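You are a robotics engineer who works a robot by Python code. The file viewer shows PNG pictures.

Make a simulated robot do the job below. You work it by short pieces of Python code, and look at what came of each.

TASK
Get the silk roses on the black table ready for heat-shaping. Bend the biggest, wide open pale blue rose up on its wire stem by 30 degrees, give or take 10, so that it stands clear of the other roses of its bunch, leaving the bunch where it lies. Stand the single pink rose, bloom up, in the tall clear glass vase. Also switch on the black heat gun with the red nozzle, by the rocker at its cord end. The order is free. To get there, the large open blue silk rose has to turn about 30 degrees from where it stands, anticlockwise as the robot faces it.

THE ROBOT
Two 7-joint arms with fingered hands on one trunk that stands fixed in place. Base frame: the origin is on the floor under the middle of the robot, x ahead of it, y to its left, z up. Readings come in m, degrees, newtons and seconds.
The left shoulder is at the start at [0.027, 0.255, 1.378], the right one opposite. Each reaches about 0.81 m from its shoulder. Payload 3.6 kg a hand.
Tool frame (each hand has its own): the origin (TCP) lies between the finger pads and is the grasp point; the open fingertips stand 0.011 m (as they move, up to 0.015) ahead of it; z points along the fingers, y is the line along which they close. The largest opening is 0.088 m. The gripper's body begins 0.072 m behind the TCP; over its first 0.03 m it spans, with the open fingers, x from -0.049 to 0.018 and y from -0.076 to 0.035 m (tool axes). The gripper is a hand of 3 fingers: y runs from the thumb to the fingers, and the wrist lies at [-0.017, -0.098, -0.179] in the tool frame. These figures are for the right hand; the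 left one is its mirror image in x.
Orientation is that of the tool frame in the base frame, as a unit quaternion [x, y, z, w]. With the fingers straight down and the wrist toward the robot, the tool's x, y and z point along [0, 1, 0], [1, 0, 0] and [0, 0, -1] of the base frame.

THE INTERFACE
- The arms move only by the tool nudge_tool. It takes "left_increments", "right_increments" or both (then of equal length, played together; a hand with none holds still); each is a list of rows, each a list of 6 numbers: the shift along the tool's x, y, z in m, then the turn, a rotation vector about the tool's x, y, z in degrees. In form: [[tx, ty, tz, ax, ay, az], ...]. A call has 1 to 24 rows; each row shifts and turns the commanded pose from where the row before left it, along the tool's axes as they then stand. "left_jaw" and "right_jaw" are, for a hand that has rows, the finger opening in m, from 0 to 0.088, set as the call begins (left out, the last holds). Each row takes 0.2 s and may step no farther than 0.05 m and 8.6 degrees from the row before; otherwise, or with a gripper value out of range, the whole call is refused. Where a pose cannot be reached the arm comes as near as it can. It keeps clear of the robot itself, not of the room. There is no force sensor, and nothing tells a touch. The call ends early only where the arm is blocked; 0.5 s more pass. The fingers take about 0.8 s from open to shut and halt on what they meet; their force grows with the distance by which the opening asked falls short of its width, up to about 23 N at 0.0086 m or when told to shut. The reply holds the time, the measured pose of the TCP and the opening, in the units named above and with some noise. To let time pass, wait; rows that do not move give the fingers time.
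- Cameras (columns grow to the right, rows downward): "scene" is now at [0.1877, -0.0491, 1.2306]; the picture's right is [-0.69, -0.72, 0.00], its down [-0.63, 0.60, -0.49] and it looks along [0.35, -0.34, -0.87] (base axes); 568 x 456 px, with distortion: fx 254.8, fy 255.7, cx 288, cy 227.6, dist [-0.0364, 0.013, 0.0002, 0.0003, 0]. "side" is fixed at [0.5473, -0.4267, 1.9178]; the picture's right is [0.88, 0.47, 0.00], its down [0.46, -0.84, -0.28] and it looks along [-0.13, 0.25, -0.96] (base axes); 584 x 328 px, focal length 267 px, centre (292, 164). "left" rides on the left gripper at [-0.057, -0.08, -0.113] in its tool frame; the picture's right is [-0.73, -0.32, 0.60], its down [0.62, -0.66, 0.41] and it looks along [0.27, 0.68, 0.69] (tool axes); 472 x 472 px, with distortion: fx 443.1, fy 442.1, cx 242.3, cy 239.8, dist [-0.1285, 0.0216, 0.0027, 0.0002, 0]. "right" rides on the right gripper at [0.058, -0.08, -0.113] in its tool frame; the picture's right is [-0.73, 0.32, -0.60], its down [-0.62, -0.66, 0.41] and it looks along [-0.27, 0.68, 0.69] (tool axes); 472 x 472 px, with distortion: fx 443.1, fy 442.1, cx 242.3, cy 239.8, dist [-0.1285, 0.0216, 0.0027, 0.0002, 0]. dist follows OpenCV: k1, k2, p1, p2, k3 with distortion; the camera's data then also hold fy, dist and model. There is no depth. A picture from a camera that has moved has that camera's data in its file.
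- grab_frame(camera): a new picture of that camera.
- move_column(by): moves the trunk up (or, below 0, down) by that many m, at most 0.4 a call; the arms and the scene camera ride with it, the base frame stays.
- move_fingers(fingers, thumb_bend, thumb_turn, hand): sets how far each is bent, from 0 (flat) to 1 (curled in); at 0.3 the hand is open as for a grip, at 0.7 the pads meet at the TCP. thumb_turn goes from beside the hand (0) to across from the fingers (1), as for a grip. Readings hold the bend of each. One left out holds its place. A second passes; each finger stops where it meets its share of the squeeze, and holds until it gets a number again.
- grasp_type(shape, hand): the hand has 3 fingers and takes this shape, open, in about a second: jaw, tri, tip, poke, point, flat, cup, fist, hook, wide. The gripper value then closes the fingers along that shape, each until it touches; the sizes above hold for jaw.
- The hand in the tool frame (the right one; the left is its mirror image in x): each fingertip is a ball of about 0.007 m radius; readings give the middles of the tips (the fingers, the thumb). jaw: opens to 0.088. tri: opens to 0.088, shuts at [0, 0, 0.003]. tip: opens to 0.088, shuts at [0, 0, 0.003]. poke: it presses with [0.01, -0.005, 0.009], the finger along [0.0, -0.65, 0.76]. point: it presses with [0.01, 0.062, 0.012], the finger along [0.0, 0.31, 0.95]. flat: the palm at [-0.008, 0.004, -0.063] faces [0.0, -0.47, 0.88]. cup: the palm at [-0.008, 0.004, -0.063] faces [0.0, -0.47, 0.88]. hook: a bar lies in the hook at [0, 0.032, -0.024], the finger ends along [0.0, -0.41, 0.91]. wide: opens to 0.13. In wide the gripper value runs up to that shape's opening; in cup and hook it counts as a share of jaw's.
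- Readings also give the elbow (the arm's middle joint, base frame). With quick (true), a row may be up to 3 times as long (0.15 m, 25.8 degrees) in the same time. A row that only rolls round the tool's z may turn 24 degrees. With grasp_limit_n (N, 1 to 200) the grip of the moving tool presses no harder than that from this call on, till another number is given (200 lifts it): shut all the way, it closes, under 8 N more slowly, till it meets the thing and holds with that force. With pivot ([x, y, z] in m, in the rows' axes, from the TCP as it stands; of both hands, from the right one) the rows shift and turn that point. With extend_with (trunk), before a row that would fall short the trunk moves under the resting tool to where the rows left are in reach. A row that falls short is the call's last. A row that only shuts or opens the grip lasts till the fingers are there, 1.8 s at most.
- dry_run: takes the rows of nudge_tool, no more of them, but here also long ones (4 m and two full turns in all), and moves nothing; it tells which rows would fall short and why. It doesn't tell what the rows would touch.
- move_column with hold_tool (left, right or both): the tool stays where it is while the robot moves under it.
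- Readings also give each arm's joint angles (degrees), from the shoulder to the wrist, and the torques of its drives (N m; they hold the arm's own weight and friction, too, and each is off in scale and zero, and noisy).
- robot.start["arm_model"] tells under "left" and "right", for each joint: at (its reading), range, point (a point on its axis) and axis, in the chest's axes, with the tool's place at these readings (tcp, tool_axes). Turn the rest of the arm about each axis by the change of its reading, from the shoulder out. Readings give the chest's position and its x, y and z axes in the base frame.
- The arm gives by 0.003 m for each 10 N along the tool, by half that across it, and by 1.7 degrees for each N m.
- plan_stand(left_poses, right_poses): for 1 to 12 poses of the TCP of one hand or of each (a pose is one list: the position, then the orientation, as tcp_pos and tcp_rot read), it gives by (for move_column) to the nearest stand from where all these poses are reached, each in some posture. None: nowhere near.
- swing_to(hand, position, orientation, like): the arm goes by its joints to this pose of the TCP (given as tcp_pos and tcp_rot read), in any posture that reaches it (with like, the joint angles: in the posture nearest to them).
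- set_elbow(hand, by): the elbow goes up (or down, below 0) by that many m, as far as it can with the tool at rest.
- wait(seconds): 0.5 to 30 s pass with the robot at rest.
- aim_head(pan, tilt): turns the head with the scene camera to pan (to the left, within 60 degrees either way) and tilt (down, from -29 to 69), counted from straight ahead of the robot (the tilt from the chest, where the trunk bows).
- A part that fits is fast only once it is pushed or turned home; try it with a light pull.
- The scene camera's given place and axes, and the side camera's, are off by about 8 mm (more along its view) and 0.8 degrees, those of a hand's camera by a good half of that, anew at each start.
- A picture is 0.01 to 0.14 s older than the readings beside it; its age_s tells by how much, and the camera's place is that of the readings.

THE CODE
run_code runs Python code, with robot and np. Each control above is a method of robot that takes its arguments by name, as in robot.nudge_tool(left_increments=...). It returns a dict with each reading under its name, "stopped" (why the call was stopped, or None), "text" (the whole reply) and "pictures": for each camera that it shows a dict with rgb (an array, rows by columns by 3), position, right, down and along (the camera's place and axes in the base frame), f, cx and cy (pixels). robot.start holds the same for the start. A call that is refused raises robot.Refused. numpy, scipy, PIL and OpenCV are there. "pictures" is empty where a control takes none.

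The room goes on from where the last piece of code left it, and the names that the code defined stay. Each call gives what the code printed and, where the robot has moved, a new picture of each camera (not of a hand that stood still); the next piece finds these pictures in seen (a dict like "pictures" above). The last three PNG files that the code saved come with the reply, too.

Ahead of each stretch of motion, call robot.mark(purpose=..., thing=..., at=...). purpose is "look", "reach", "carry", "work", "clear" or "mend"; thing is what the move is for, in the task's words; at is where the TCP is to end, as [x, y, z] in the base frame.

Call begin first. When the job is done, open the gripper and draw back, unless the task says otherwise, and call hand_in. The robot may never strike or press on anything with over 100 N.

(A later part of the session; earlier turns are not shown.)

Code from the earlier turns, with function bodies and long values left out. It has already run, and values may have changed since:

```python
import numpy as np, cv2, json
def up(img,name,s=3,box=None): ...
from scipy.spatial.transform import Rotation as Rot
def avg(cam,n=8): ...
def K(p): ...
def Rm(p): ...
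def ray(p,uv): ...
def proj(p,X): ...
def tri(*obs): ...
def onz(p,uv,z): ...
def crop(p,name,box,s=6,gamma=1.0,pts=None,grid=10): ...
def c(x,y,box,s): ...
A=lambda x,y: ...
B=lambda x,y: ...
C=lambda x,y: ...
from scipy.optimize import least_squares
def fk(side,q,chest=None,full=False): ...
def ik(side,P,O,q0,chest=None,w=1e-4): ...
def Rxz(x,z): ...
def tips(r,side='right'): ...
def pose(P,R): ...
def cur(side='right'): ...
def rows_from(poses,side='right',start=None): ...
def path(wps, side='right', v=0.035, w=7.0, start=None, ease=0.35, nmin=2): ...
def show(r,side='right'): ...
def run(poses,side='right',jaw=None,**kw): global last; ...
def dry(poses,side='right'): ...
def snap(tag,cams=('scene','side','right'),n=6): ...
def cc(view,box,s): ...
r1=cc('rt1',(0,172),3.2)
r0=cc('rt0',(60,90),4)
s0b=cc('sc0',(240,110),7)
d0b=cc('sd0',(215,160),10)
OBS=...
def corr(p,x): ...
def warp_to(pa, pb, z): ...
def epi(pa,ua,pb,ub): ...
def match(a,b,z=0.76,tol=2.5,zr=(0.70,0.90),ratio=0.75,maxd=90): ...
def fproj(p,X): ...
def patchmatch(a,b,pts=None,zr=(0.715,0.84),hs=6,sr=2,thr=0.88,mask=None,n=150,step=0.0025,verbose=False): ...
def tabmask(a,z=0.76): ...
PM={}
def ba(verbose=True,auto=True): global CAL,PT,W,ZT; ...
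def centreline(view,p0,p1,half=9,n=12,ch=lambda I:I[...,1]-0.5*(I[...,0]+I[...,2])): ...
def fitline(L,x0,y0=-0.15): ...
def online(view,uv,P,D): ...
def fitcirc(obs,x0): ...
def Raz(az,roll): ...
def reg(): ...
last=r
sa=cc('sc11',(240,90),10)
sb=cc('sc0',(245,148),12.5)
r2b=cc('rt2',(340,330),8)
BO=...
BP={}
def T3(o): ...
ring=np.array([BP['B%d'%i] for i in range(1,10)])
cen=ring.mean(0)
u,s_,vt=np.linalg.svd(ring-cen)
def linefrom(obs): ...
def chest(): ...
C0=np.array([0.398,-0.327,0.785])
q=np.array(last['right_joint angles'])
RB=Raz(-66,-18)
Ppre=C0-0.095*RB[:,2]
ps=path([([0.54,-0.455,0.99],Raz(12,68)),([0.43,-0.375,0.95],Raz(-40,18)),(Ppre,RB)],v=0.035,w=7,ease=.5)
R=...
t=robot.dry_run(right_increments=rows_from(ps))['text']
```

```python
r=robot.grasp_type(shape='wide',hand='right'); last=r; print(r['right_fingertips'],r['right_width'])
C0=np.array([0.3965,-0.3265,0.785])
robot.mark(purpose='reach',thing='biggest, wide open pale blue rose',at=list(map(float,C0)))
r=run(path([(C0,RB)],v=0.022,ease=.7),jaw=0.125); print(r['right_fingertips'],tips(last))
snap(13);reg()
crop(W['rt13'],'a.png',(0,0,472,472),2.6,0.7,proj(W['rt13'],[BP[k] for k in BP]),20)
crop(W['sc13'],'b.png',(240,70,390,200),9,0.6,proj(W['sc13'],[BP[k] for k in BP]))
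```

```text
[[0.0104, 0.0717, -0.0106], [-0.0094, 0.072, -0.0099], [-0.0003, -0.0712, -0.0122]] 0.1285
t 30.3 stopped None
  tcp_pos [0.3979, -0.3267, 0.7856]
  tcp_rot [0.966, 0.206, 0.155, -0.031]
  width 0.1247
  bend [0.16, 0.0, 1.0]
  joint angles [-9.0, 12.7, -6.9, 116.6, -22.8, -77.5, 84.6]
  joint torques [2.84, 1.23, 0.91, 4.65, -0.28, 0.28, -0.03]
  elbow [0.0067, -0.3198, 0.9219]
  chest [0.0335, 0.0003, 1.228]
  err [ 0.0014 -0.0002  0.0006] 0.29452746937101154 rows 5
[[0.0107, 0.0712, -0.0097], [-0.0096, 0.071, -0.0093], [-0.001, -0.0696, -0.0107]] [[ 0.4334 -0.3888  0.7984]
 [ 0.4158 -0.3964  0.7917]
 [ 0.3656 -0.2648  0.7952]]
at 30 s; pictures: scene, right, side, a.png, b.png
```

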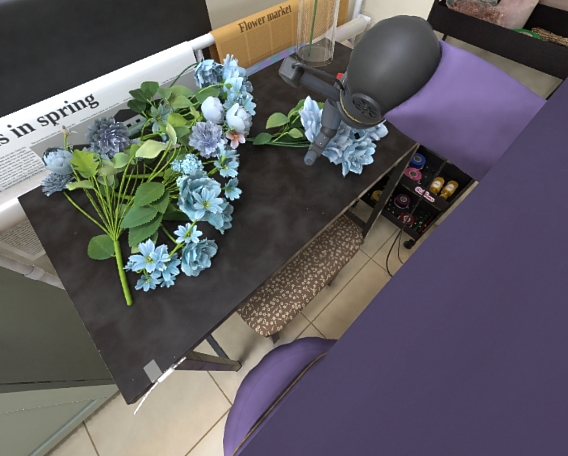

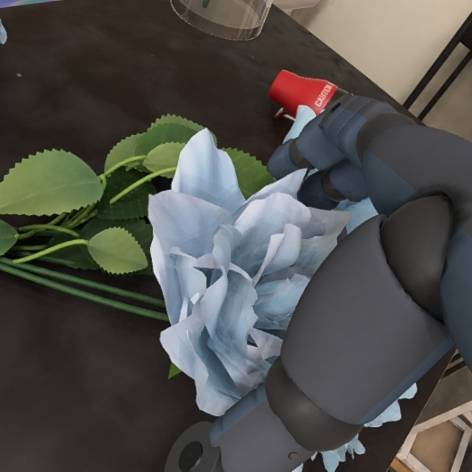

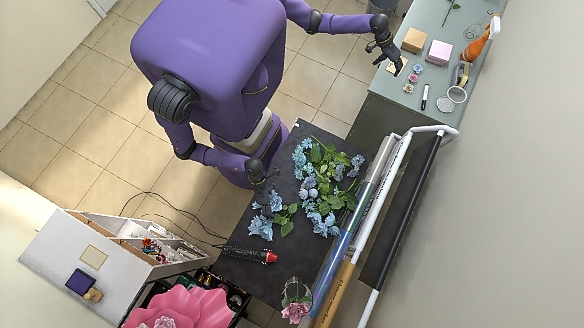

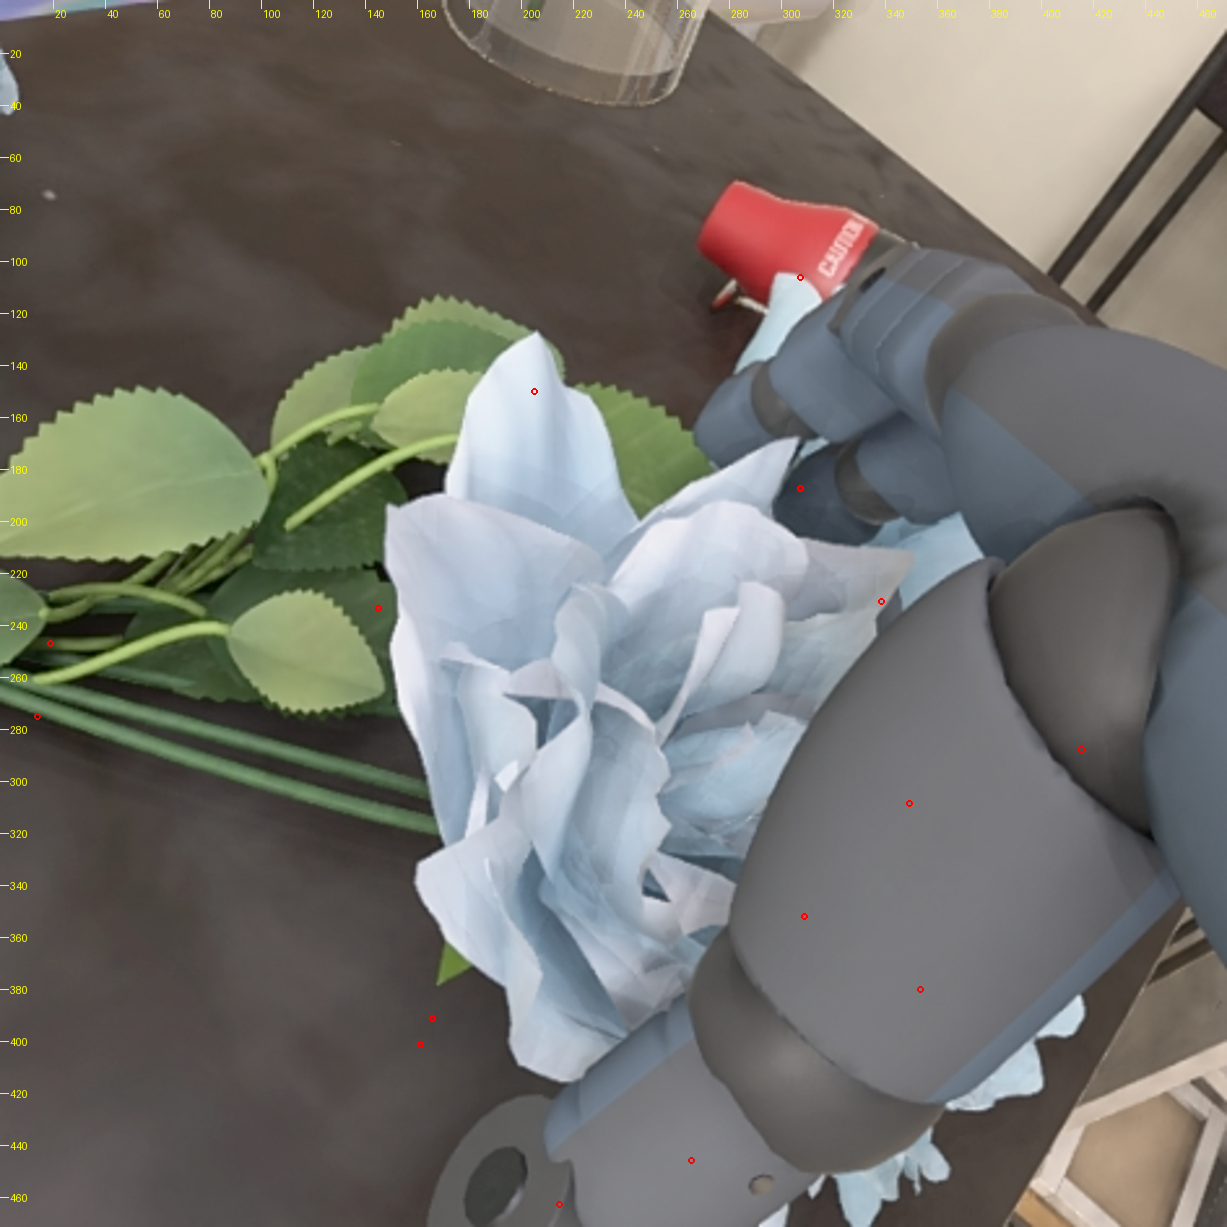

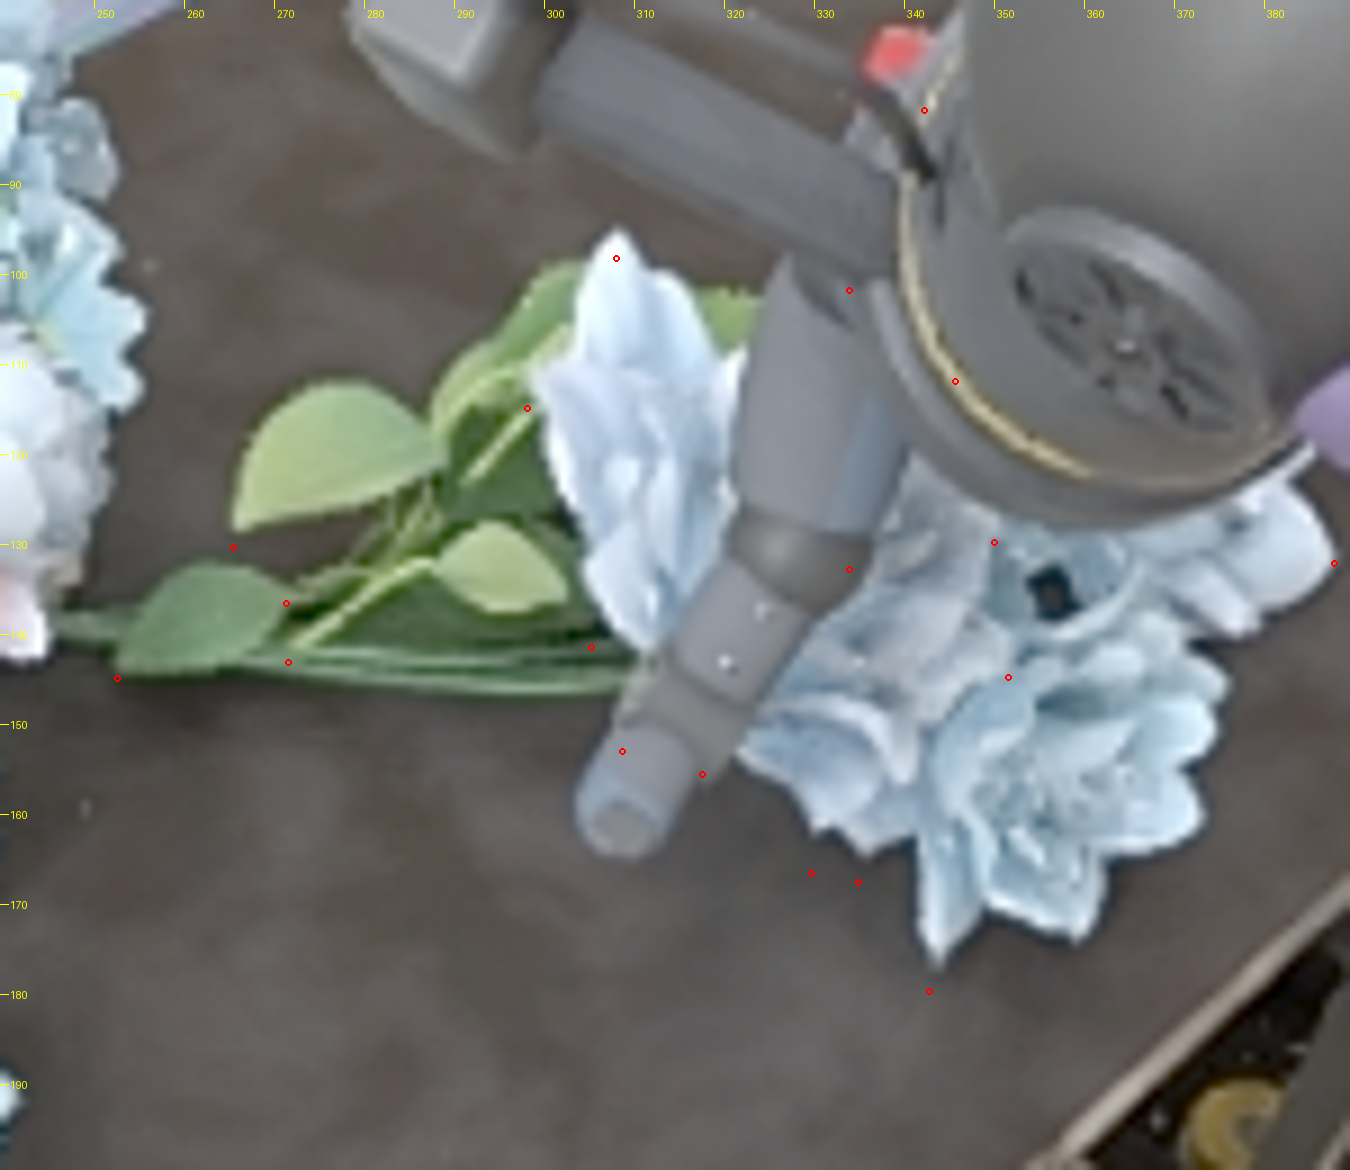

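```python
r12=cc('rt12',(0,0),2.6); r13=cc('rt13',(0,0),2.6); s13=cc('sc13',(240,70),9)
BO['B1'].append(r12(102,812));BO['B2'].append(r12(240,651));BO['B3'].append(r12(455,699));BO['B7'].append(r12(224,1209))
BO['B4']=[sb(1020,312),sa(1062,200),r12(530,795)]
BO['B6']=[sb(625,605),sa(645,490),r12(114,1052)]
BO['lf3']=[sa(488,447),sb(487,478),r12(62,815)]
BO['pet2']=[sa(515,347),sb(520,372),r12(115,717)]
for k,o in BO.items(): BP[k],e=T3(o); print(k,BP[k],e)
N={'B1':[r13(387,506),s13(528,373)],'B2':[r13(537,333),s13(618,229)],'B6':[r13(416,875),s13(585,575)],'petiole':[r13(35,681),s13(293,648)],'dleaf2':[r13(45,613),s13(292,593)],'lf3':[r13(229,632),s13(437,568)],'pet2':[r13(287,527),s13(467,484)]}
for k,o in N.items():
    X,e=T3(o); print(k,X,X-BP[k],e)
print('low',linefrom([(r13(100,737),r13(430,826)),(s13(400,680),s13(600,690))]))
print('up',linefrom([(r13(100,708),r13(420,788)),(s13(400,655),s13(600,657))]))
print('old low',linefrom([(sa(400,572),sa(680,583)),(sb(440,597),sb(620,610)),(r12(0,884),r12(103,920)),(r1(760,520),r1(770,585))]))
print('old up',linefrom([(sa(400,548),sa(660,553)),(sb(440,572),sb(620,580)),(r12(0,861),r12(103,889)),(r1(770,535),r1(785,582))]))
crop(W['rt13'],'a.png',(0,200,200,400),6.5,0.55)
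```

```text
B1 [ 0.4312 -0.302   0.8155] [2.2, 0.3, 1.0, 5.4]
B2 [ 0.4462 -0.3401  0.8185] [1.0, 0.1, 0.2, 1.6]
B3 [ 0.4179 -0.3725  0.8111] [1.3, 0.1, 0.2, 1.8]
B4 [ 0.3932 -0.373   0.8088] [0.4, 0.4, 1.7]
B5 [ 0.353  -0.2986  0.7649] [0.3, 0.4, 0.3, 0.6]
B6 [ 0.4015 -0.2858  0.7978] [0.3, 0.4, 2.5]
B7 [ 0.3713 -0.2865  0.7836] [1.4, 0.2, 0.6, 1.8]
B8 [ 0.3532 -0.35    0.7773] [2.3, 0.3, 0.8]
B9 [ 0.3732 -0.3685  0.7843] [2.0, 1.1, 0.3]
sepal [ 0.3976 -0.2972  0.7633] [0.1, 0.1]
low [ 0.3571 -0.3218  0.742 ] [0.1, 0.3, 0.7]
r2tip [ 0.3339 -0.3172  0.7342] [0.2, 0.1, 0.1]
dleaf [ 0.5047 -0.2611  0.7326] [0.2, 0.2, 0.3, 0.3]
dleaf2 [ 0.4892 -0.2949  0.7416] [2.1, 0.9, 1.0, 1.4]
lleaf [ 0.4888 -0.282   0.7632] [0.5, 0.5, 0.3, 0.3]
petiole [ 0.481  -0.2877  0.7358] [0.3, 0.4, 0.1, 0.1]
Bc [ 0.3742 -0.3242  0.8032] [0.5, 0.4, 1.2, 3.9]
r3tip [ 0.349  -0.471   0.7358] [1.1, 0.4, 0.2]
r4tip [ 0.4709 -0.4658  0.7843] [0.5, 0.5, 0.5]
lf3 [ 0.4639 -0.3128  0.752 ] [0.5, 0.3, 2.4]
pet2 [ 0.4795 -0.3357  0.7517] [0.2, 0.6, 2.3]
B1 [ 0.4477 -0.3204  0.8043] [ 0.0165 -0.0184 -0.0112] [0.3, 0.1]
B2 [ 0.4612 -0.3581  0.8097] [ 0.0149 -0.018  -0.0088] [1.6, 0.4]
B6 [ 0.4062 -0.2921  0.801 ] [ 0.0047 -0.0063  0.0031] [1.8, 0.3]
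petiole [ 0.4868 -0.2921  0.734 ] [ 0.0059 -0.0043 -0.0018] [3.8, 0.9]
dleaf2 [ 0.4943 -0.2986  0.7401] [ 0.0051 -0.0037 -0.0016] [4.5, 1.1]
lf3 [ 0.4721 -0.3201  0.7465] [ 0.0082 -0.0073 -0.0055] [2.6, 0.6]
pet2 [ 0.4875 -0.3437  0.7454] [ 0.008  -0.008  -0.0063] [2.4, 0.6]
low (array([ 0.45  , -0.3118,  0.7354]), array([-0.8216, -0.5547,  0.1313]))
up (array([ 0.45  , -0.3164,  0.7398]), array([-0.821 , -0.5393,  0.1871]))
old low (array([ 0.45  , -0.3063,  0.7333]), array([-0.8561, -0.4728,  0.2088]))
old up (array([ 0.45  , -0.3138,  0.7362]), array([-0.8137, -0.5453,  0.2013]))
at 30 s; pictures: a.png
```

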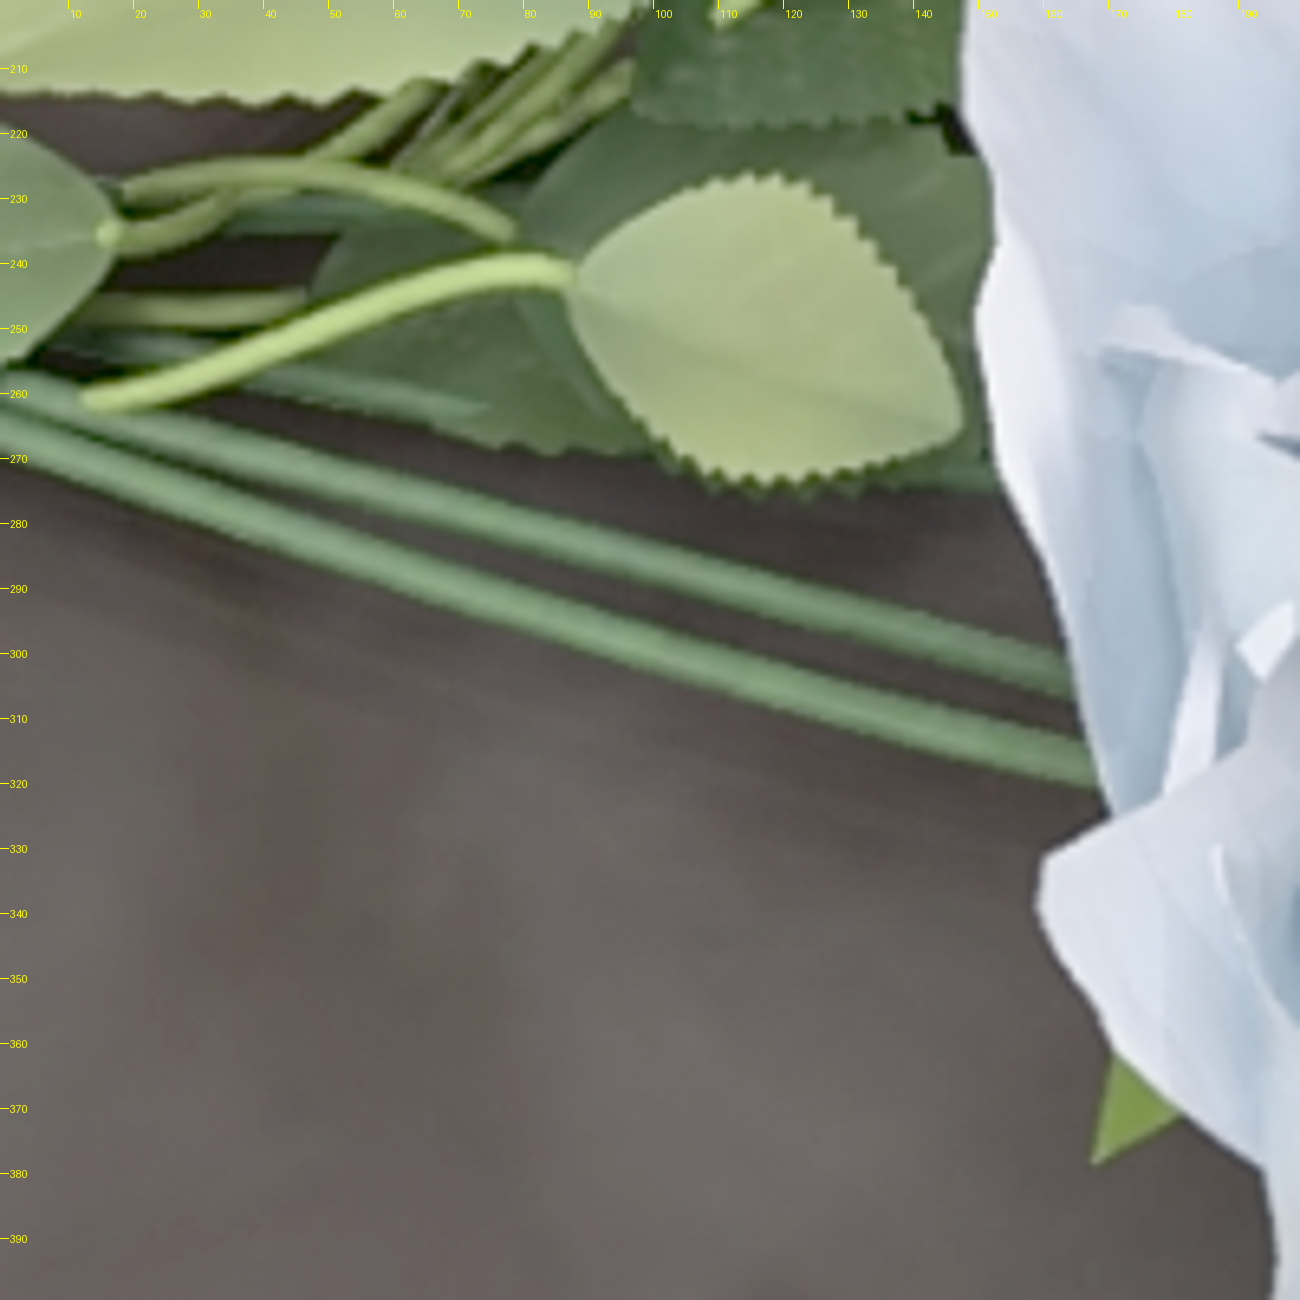

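```python
m=np.zeros((472,472),np.uint8); m[180:380,40:260]=1
m[tabmask('rt12')==0]=0
for a,b in [('rt12','sc0'),('rt12','rt0'),('rt12','sc11')]:
    ms=patchmatch(a,b,mask=m,n=120,thr=0.84,hs=4,sr=2)
    for q in sorted(ms,key=lambda q:-q[2][1]):
        if q[3]<1.6 and q[2][1]<-0.35: print(a,b,q[0],q[2],round(q[3],1),round(float(q[4]),2))
crop(W['rt12'],'a.png',(60,160,300,400),5,0.7,proj(W['rt12'],tips(last)))
crop(W['rt0'],'b.png',(150,170,290,330),7,0.7,proj(W['rt0'],tips(last)))
crop(W['sd0'],'c.png',(245,182,305,245),16,0.7,proj(W['sd0'],tips(last)))
```

```text
rt12 sc0 [122. 282.] [ 0.433  -0.3528  0.7957] 1.2 0.93
rt12 sc0 [132. 289.] [ 0.4273 -0.355   0.7944] 0.5 0.94
rt12 sc0 [140. 284.] [ 0.4263 -0.3594  0.7969] 0.9 0.93
rt12 sc0 [ 59. 245.] [ 0.502  -0.3606  0.74  ] 0.5 0.87
rt12 sc0 [ 98. 222.] [ 0.494  -0.3851  0.7586] 1.2 0.89
rt12 sc0 [108. 223.] [ 0.4949 -0.394   0.7515] 0.8 0.86
rt12 sc0 [165. 246.] [ 0.4475 -0.4005  0.776 ] 0.7 0.87
rt12 sc0 [156. 238.] [ 0.4595 -0.407   0.7659] 1.6 0.96
rt12 sc0 [185. 246.] [ 0.4412 -0.415   0.7734] 1.5 0.94
rt12 sc0 [186. 239.] [ 0.4447 -0.4187  0.7745] 1.5 0.96
rt12 sc0 [142. 215.] [ 0.4871 -0.4194  0.7529] 0.9 0.93
rt12 sc0 [211. 263.] [ 0.4243 -0.4268  0.7645] 0.3 0.89
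rt12 sc0 [220. 298.] [ 0.4073 -0.4332  0.7337] 0.1 0.86
rt12 sc0 [217. 280.] [ 0.4173 -0.4352  0.7439] 0.2 0.89
rt12 sc0 [223. 289.] [ 0.4099 -0.4359  0.7407] 0.1 0.89
rt12 sc0 [119. 190.] [ 0.5364 -0.4396  0.721 ] 0.6 0.97
rt12 sc0 [230. 289.] [ 0.4067 -0.4402  0.7412] 0.3 0.9
rt12 sc0 [227. 280.] [ 0.4126 -0.4407  0.7453] 0.1 0.89
rt12 sc0 [131. 193.] [ 0.5232 -0.4416  0.7287] 0.6 0.96
rt12 sc0 [143. 199.] [ 0.5133 -0.4466  0.7286] 0.7 0.97
rt12 sc0 [200. 212.] [ 0.4667 -0.4586  0.7545] 0.9 0.97
rt12 sc0 [214. 207.] [ 0.4574 -0.4589  0.7709] 0.3 0.85
rt12 sc0 [218. 192.] [ 0.4628 -0.4645  0.7791] 0.2 0.9
rt12 sc0 [226. 189.] [ 0.4582 -0.4649  0.7865] 0.6 0.89
rt12 rt0 [122. 282.] [ 0.4319 -0.3507  0.7989] 0.7 0.96
rt12 rt0 [132. 289.] [ 0.4254 -0.3522  0.8003] 0.4 0.89
rt12 rt0 [122. 348.] [ 0.4193 -0.3532  0.7329] 1.5 0.87
rt12 rt0 [140. 284.] [ 0.425  -0.357   0.8017] 0.8 0.96
rt12 rt0 [221. 307.] [ 0.3829 -0.363   0.8346] 0.4 0.85
rt12 rt0 [ 51. 225.] [ 0.5228 -0.3672  0.735 ] 0.1 0.89
rt12 rt0 [ 56. 217.] [ 0.527  -0.3739  0.7357] 0.4 0.93
rt12 rt0 [ 91. 223.] [ 0.4935 -0.3778  0.7624] 1.5 0.96
rt12 rt0 [ 63. 210.] [ 0.5282 -0.3804  0.7385] 0.4 0.97
rt12 rt0 [188. 292.] [ 0.4112 -0.3859  0.7835] 0.9 0.85
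rt12 rt0 [124. 231.] [ 0.4736 -0.389   0.7692] 1.1 0.87
rt12 rt0 [ 98. 222.] [ 0.4991 -0.3891  0.7513] 0.7 0.95
rt12 rt0 [ 77. 203.] [ 0.5259 -0.3904  0.7437] 1.3 0.93
rt12 rt0 [185. 246.] [ 0.4289 -0.3917  0.8063] 1.2 0.84
rt12 rt0 [186. 239.] [ 0.4314 -0.394   0.8074] 0.8 0.89
rt12 rt0 [172. 253.] [ 0.4408 -0.4013  0.7752] 1.0 0.88
rt12 rt0 [230. 289.] [ 0.397  -0.4066  0.7888] 0.9 0.84
rt12 rt0 [115. 225.] [ 0.5027 -0.41    0.7295] 0.2 0.92
rt12 rt0 [106. 188.] [ 0.5284 -0.4178  0.7417] 1.3 0.94
rt12 rt0 [ 98. 190.] [ 0.538 -0.419  0.731] 1.6 0.86
rt12 rt0 [217. 280.] [ 0.4117 -0.4197  0.7656] 0.4 0.9
rt12 rt0 [142. 215.] [ 0.4942 -0.4273  0.741 ] 0.9 0.88
rt12 rt0 [119. 190.] [ 0.5289 -0.4324  0.7309] 1.4 0.96
rt12 rt0 [171. 262.] [ 0.4578 -0.4334  0.7159] 0.9 0.86
rt12 rt0 [180. 253.] [ 0.4548 -0.4355  0.7305] 1.3 0.84
rt12 sc11 [122. 282.] [ 0.4313 -0.3503  0.8005] 0.5 0.9
rt12 sc11 [132. 289.] [ 0.4263 -0.3531  0.7978] 0.4 0.89
rt12 sc11 [140. 284.] [ 0.4253 -0.3575  0.8003] 0.1 0.93
rt12 sc11 [ 51. 225.] [ 0.5174 -0.3642  0.7426] 1.3 0.91
rt12 sc11 [ 56. 217.] [ 0.5252 -0.3735  0.7369] 1.6 0.97
rt12 sc11 [ 63. 210.] [ 0.5308 -0.3826  0.7338] 0.8 0.96
rt12 sc11 [ 70. 206.] [ 0.53   -0.3879  0.7362] 0.8 0.95
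rt12 sc11 [ 77. 203.] [ 0.5299 -0.3936  0.7367] 0.3 0.93
rt12 sc11 [146. 234.] [ 0.4593 -0.3948  0.7789] 1.5 0.9
rt12 sc11 [ 86. 198.] [ 0.5288 -0.4004  0.7398] 0.2 0.92
rt12 sc11 [ 98. 190.] [ 0.5231 -0.4058  0.7518] 0.3 0.94
rt12 sc11 [143. 199.] [ 0.521  -0.4545  0.7166] 0.6 0.85
at 30 s; pictures: a.png, b.png, c.png
```

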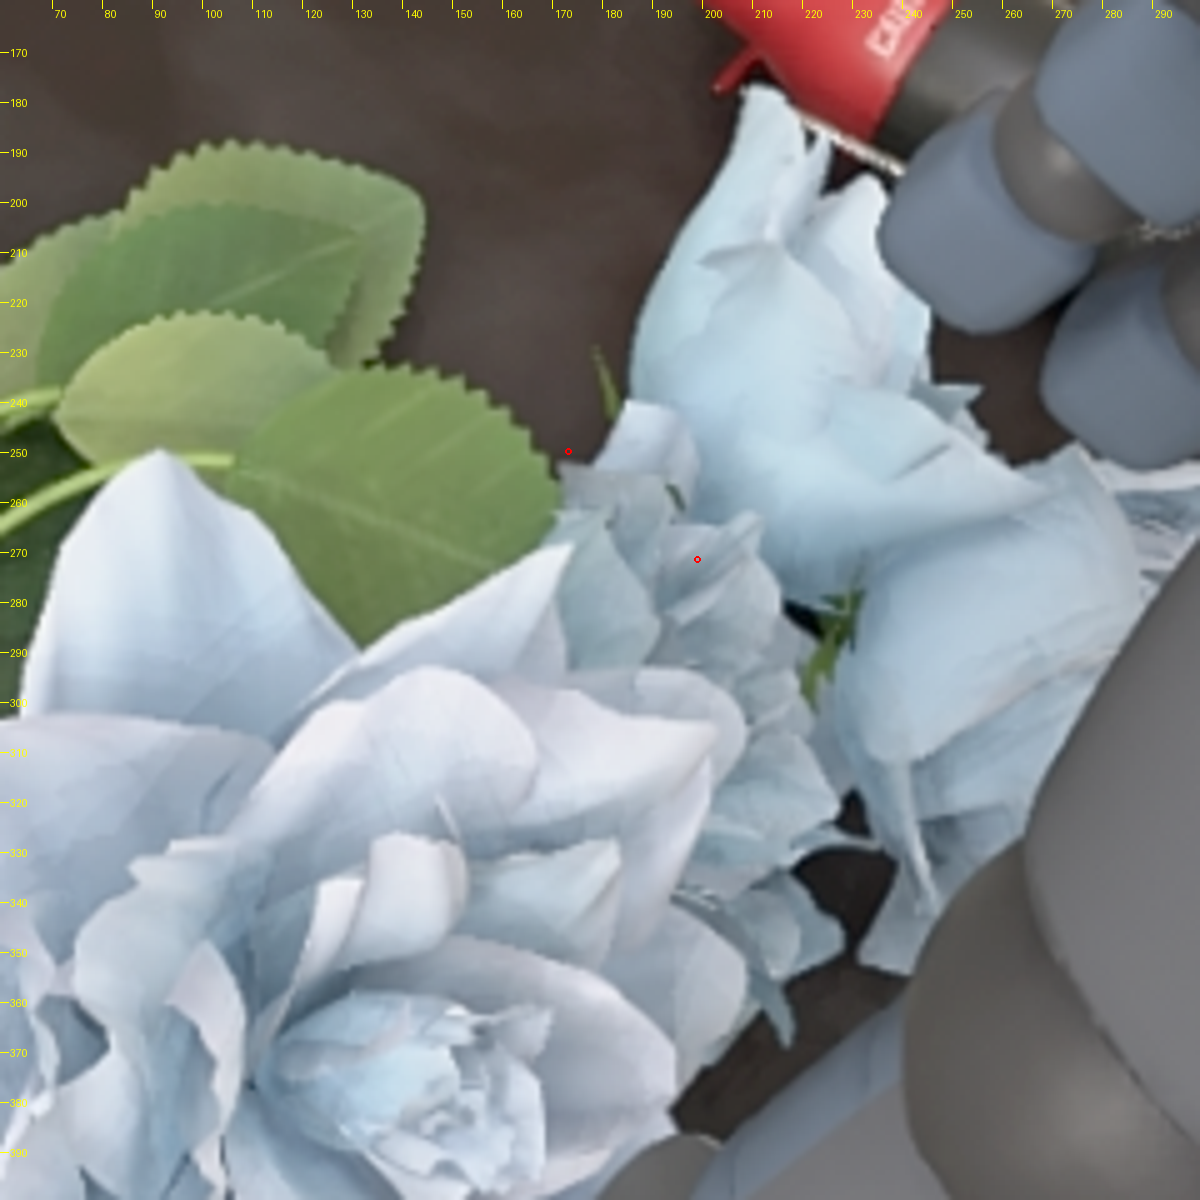

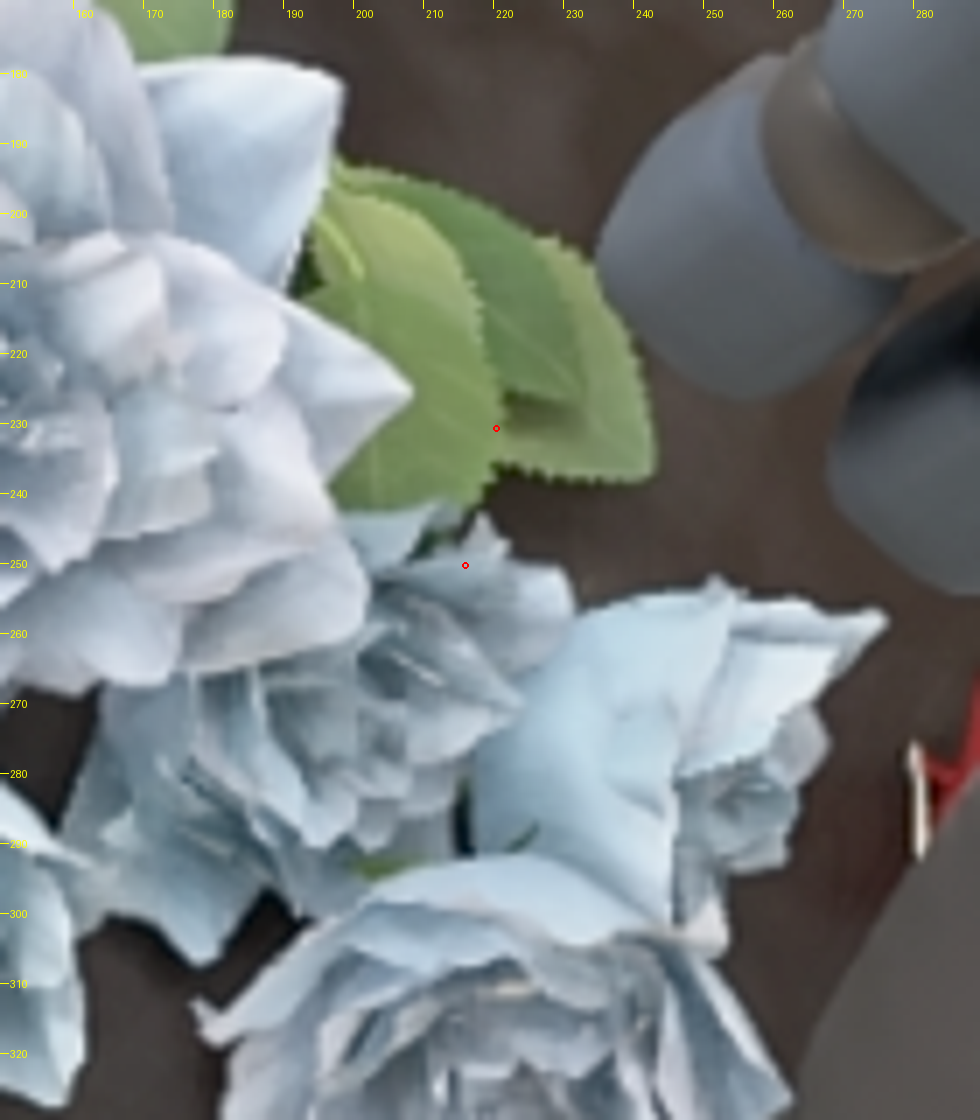

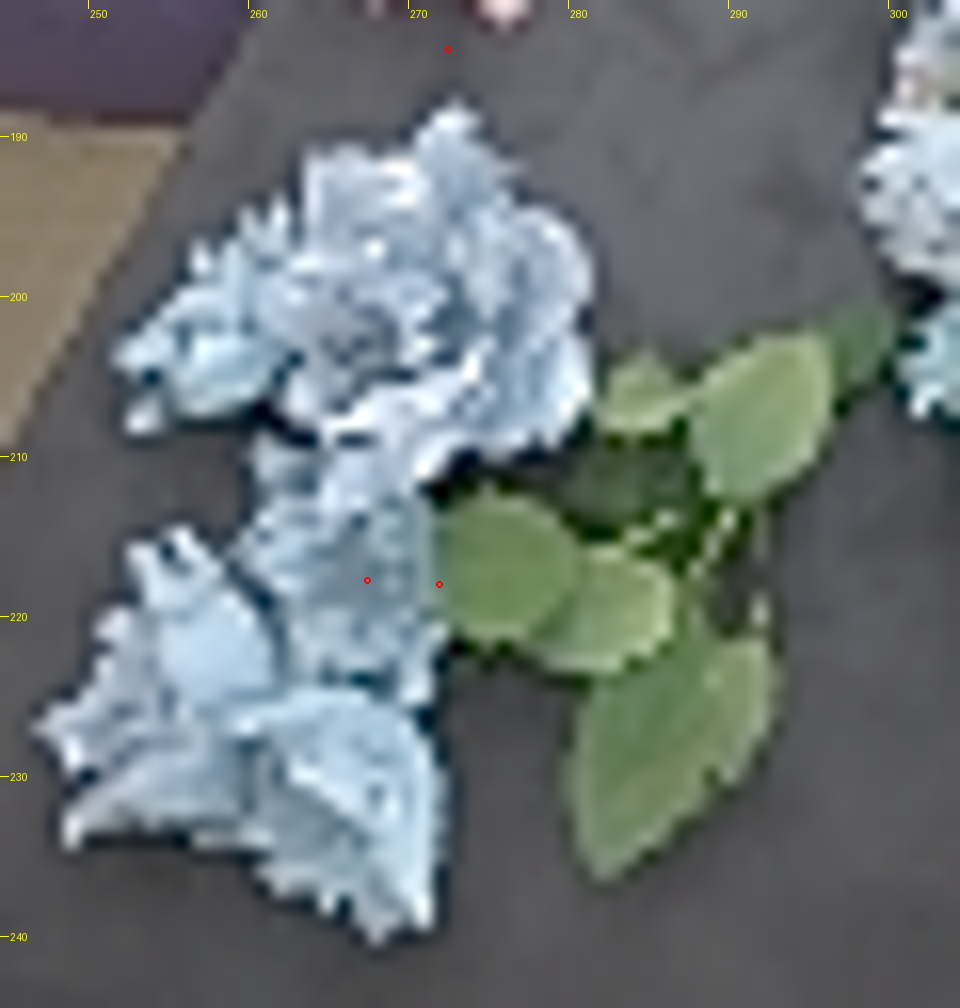

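```python
r12b=cc('rt12',(60,160),5); r0b=cc('rt0',(150,170),7); d0c=cc('sd0',(245,182),16)
BO['B1']=[r0(393,300),sb(572,378),sa(590,258)]
BO['B2'].append(d0c(590,405)); BO['B3'].append(d0c(428,478))
BO['leafbase']=[r12b(235,462),r0b(360,275)]
BO['leaftip']=[r12b(418,190),r0b(650,475),sb(790,75),d0c(605,877)]
BO['leaftip2']=[r12b(362,232),r0b(582,400)]
BO['r4tip']+= [r12b(765,88),d0c(378,942)]
BO['r5tip']=[cc('sc11',(230,70),6)(966,160),s0b(862,322),d0c(68,843)]
BO['r2b']=[r0(398,948),sb(1310,632),sa(1358,590),d0c(135,428)]
BO['r2c']=[r0(270,958),sb(1290,775),sa(1330,742),d0c(115,355)]
for k in ('B1','B2','Bc','r2tip','dleaf'): OBS.pop(k,None)
for k,o in BO.items(): OBS['b_'+k]=o
OBS['T_fr']+= [r12(519,98),('sc11',c(553,370,(270,0),10))]
OBS['T_sp2']+=[r13(50,195),sa(170,95),s13(150,266)]
OBS['T_sp4']=[r12(264,318),r13(396,143)]
OBS['T_sp5']=[r12(504,301),r13(655,148)]
OBS['standtip']=[r12(529,462),r13(712,308)]
OBS['nozA']=[r12(551,355),r13(738,181)]
OBS['nozB']=[r12(514,405),r13(698,243)]
OBS['T_sp1']+=[sa(95,697),s13(86,807)]
for a,b in [('sc13','sc11'),]:
    m=tabmask(a); m[:,240:]=0; PM[a,b]=patchmatch(a,b,mask=m,n=1) if False else []
ba(False)
for k in BO: BP[k]=PT['b_'+k]; print(k,BP[k],[round(float(np.linalg.norm(proj(W[v],BP[k])[0]-uv)),1) for v,uv in BO[k]])
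def fitrigid(N,c0=np.array([0.45,-0.32,0.75]),ref=None,prior=1e-3):
    ref=ref or BP
    def f(x):
        Rr=Rot.from_rotvec(x[3:]); return np.concatenate([(proj(W[v],Rr.apply(ref[k]-c0)+c0+x[:3])[0]-uv)/(1.5 if v[:2]=='rt' else .6) for k,o in N.items() for v,uv in o]+[prior*x])
    s=least_squares(f,np.zeros(6),x_scale=[.01]*3+[.1]*3,loss='soft_l1'); sd=np.sqrt(np.diag(np.linalg.inv(s.jac.T@s.jac)))
    print('t',s.x[:3],'rot',np.degrees(s.x[3:]),'|rot|',np.degrees(np.linalg.norm(s.x[3:])).round(1),'sd',sd[:3],np.degrees(sd[3:]).round(1),'\n res',np.round(s.fun[:-6],1))
    Rr=Rot.from_rotvec(s.x[3:]).as_matrix(); return Rr,c0+s.x[:3]-Rr@c0
Nb={'B1':[r13(387,506),s13(528,373)],'B2':[r13(537,333),s13(618,229)],'B6':[r13(416,875),s13(585,575)],'B3':[r13(798,437)],'B4':[r13(912,550)],'B5':[s13(815,830)],'low':[s13(868,853)],'sepal':[r13(437,985)]}
Ns={'petiole':[r13(35,681),s13(293,648)],'dleaf2':[r13(45,613),s13(292,593)],'lf3':[r13(229,632),s13(437,568)],'pet2':[r13(287,527),s13(467,484)],'dleaf':[s13(115,668)],'lleaf':[s13(235,530)],'r2tip':[s13(937,965)],'r2b':[s13(1227,688)],'r2c':[s13(1202,830)],'r3tip':[s13(1333,562)]}
Mb=fitrigid(Nb);Ms=fitrigid(Ns);Ma=fitrigid({**Nb,**Ns})
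for k in BP: print(k,Ma[0]@BP[k]+Ma[1]-BP[k])
```

```text
table 0.7217331176306994 +- 0.0019190308584191337 median 0.13547101371260498
sc [0.0075 0.0036 0.0053] [0.4517 0.2386 0.2032] +- [0.0011 0.001  0.0015] [0.1247 0.1467 0.1498]
sd [ 0.001   0.0029 -0.004 ] [-0.4168 -0.0513 -0.0428] +- [0.0041 0.0043 0.0036] [0.2161 0.2111 0.2113]
rt [ 0.0001  0.0036 -0.0051] [-0.1669  0.482  -0.2097] +- [0.0006 0.0006 0.0014] [0.1376 0.1131 0.1282]
[array([-2.4, -0.9]), array([-2.7,  0.4]), array([-0.7, -0.4]), array([ 1.1, -1.7])]
B1 [ 0.4296 -0.302   0.8162] [0.2, 0.8, 0.4]
B2 [ 0.4458 -0.3408  0.8187] [0.5, 0.4, 0.2, 0.3, 1.6]
B3 [ 0.4178 -0.3732  0.8115] [0.6, 0.3, 0.2, 0.3, 0.9]
B4 [ 0.3929 -0.3724  0.8102] [0.3, 0.2, 0.3]
B5 [ 0.3547 -0.3005  0.7635] [0.1, 0.5, 0.2, 0.1]
B6 [ 0.4013 -0.2865  0.7982] [0.0, 0.2, 0.1]
B7 [ 0.3715 -0.2879  0.7834] [0.6, 0.2, 0.6, 0.1]
B8 [ 0.3556 -0.3534  0.7745] [2.5, 0.2, 0.7]
B9 [ 0.3753 -0.371   0.7835] [1.4, 1.5, 0.4]
sepal [ 0.3992 -0.2991  0.7618] [0.1, 0.1]
low [ 0.3587 -0.3239  0.7406] [0.2, 0.2, 0.3]
r2tip [ 0.3356 -0.3195  0.7325] [0.3, 0.2, 0.2]
dleaf [ 0.5066 -0.2632  0.7313] [0.3, 0.2, 0.4, 0.3]
dleaf2 [ 0.4911 -0.297   0.742 ] [1.1, 1.4, 1.8, 0.5]
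lleaf [ 0.4902 -0.2837  0.762 ] [0.2, 0.6, 0.2, 0.1]
petiole [ 0.483  -0.2897  0.7342] [0.3, 0.3, 0.1, 0.1]
Bc [ 0.3752 -0.3259  0.8026] [0.3, 0.4, 1.2, 3.2]
r3tip [ 0.3506 -0.4733  0.7343] [0.5, 0.4, 0.2]
r4tip [ 0.4731 -0.4684  0.7827] [0.3, 0.7, 0.4, 0.3, 3.2]
lf3 [ 0.4633 -0.3133  0.7531] [0.3, 0.1, 0.1]
pet2 [ 0.4789 -0.3362  0.7528] [0.1, 0.3, 0.1]
leafbase [ 0.4615 -0.3671  0.7765] [0.1, 0.1]
leaftip [ 0.5045 -0.4375  0.7427] [0.6, 0.9, 0.5, 0.5]
leaftip2 [ 0.495  -0.4165  0.7551] [0.4, 1.2]
r5tip [ 0.3802 -0.4943  0.7855] [0.0, 0.2, 0.3]
r2b [ 0.3325 -0.3955  0.7557] [0.4, 0.0, 0.4, 1.1]
r2c [ 0.318  -0.3743  0.7445] [0.5, 0.7, 0.1, 1.0]
t [-0.      0.0015  0.0036] rot [3.6346 3.1253 0.8114] |rot| 4.9 sd [0.0012 0.0017 0.0011] [0.9 0.9 0.4] 
 res [ 0.   3.7 -0.3 -1.7 -0.4  0.2 -1.   0.3  0.3  0.  -1.  -1.2 -0.3  0.1  1.7  0.8  0.6 -0.5 -0.8  0.1  0.1 -3. ]
t [ 0.0006 -0.0009  0.0028] rot [2.1547 1.7546 0.0939] |rot| 2.8 sd [0.0008 0.0007 0.001 ] [0.6 0.7 0.5] 
 res [-0.3  0.9 -1.   0.5  0.7 -2.  -1.2 -1.5  0.8  1.6 -0.  -0.1  0.6  0.1 -0.6  0.2  0.2 -0.2 -0.2  0.3 -0.2  0.2 -0.9  0.   0.2 -1.   0.1  0. ]
t [ 0.0012 -0.0011  0.0024] rot [2.5051 2.4887 0.1352] |rot| 3.5 sd [0.0005 0.0005 0.0006] [0.3 0.3 0.2] 
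 res [ 0.3  4.4  0.  -0.9  0.7  0.5 -0.2  0.4 -0.5 -0.8 -1.1 -0.2  0.5  0.1  1.9  1.1  0.   0.2 -0.9  0.1  0.1 -5.4 -0.4  1.  -1.1  0.8  0.5 -1.8 -1.3
 -1.1  0.5  1.4 -0.2 -0.   0.2  0.3 -0.8  0.5  0.2  0.2 -0.4  0.4 -0.2 -0.8 -1.  -0.9  0.2 -2.1 -0.2 -0.2]
B1 [ 0.004  -0.0041  0.0039]
B2 [ 0.0042 -0.0041  0.0015]
B3 [ 0.004  -0.0039  0.0013]
B4 [ 0.0039 -0.0039  0.0024]
B5 [ 0.0018 -0.0021  0.0073]
B6 [ 0.0033 -0.0034  0.0058]
B7 [ 0.0027 -0.0029  0.0071]
B8 [ 0.0024 -0.0025  0.005 ]
B9 [ 0.0028 -0.0028  0.0033]
sepal [ 0.0017 -0.0018  0.0055]
low [ 0.0009 -0.001   0.0062]
r2tip [ 0.0005 -0.0007  0.0074]
dleaf [ 0.0002 -0.0002  0.0024]
dleaf2 [ 0.0008 -0.0007  0.0016]
lleaf [ 0.0016 -0.0016  0.0022]
petiole [ 0.0004 -0.0004  0.0023]
Bc [ 0.0035 -0.0037  0.0053]
r3tip [ 0.0008 -0.0006 -0.    ]
r4tip [ 0.0028 -0.0023 -0.0052]
lf3 [ 0.0013 -0.0012  0.0021]
pet2 [ 0.0013 -0.0011  0.0004]
leafbase [ 0.0024 -0.0022 -0.0002]
leaftip [ 0.001  -0.0005 -0.0051]
leaftip2 [ 0.0015 -0.0011 -0.0038]
r5tip [ 0.003  -0.0027 -0.0023]
r2b [ 0.0016 -0.0017  0.0041]
r2c [ 0.0011 -0.0013  0.0057]
at 30 s; pictures: none, as the robot has not moved
```

```python
r=robot.nudge_tool(right_increments=[[0,0,0,0,0,0]],right_jaw=0.03,grasp_limit_n=4); last=r; show(r); print(r['right_fingertips'],tips(last))
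snap(14);reg()
crop(W['rt14'],'a.png',(0,0,472,472),2.6,0.7,proj(W['rt14'],[BP[k] for k in BP]),20)
crop(W['sc14'],'b.png',(240,70,390,200),9,0.6,proj(W['sc14'],[BP[k] for k in BP]))
crop(W['sd14'],'c.png',(240,175,310,245),15,0.7,proj(W['sd14'],[BP[k] for k in BP]))
```

```text
t 31.2 stopped None
  tcp_pos [0.3978, -0.3279, 0.7874]
  tcp_rot [0.966, 0.205, 0.155, -0.025]
  width 0.1146
  bend [0.22, 0.01, 1.0]
  joint angles [-9.0, 12.7, -6.9, 116.9, -23.5, -77.8, 84.5]
  joint torques [2.84, 0.45, -0.71, 3.33, 1.09, 0.4, -0.13]
  elbow [0.0067, -0.3198, 0.9219]
  chest [0.0332, 0.0007, 1.2289]
[[0.0097, 0.0631, -0.003], [-0.0101, 0.0627, -0.0026], [0.0006, -0.0679, -0.0089]] [[ 0.4308 -0.3822  0.7942]
 [ 0.4136 -0.3895  0.7877]
 [ 0.3683 -0.2666  0.795 ]]
at 32 s; pictures: scene, right, side, a.png, b.png, c.png
```

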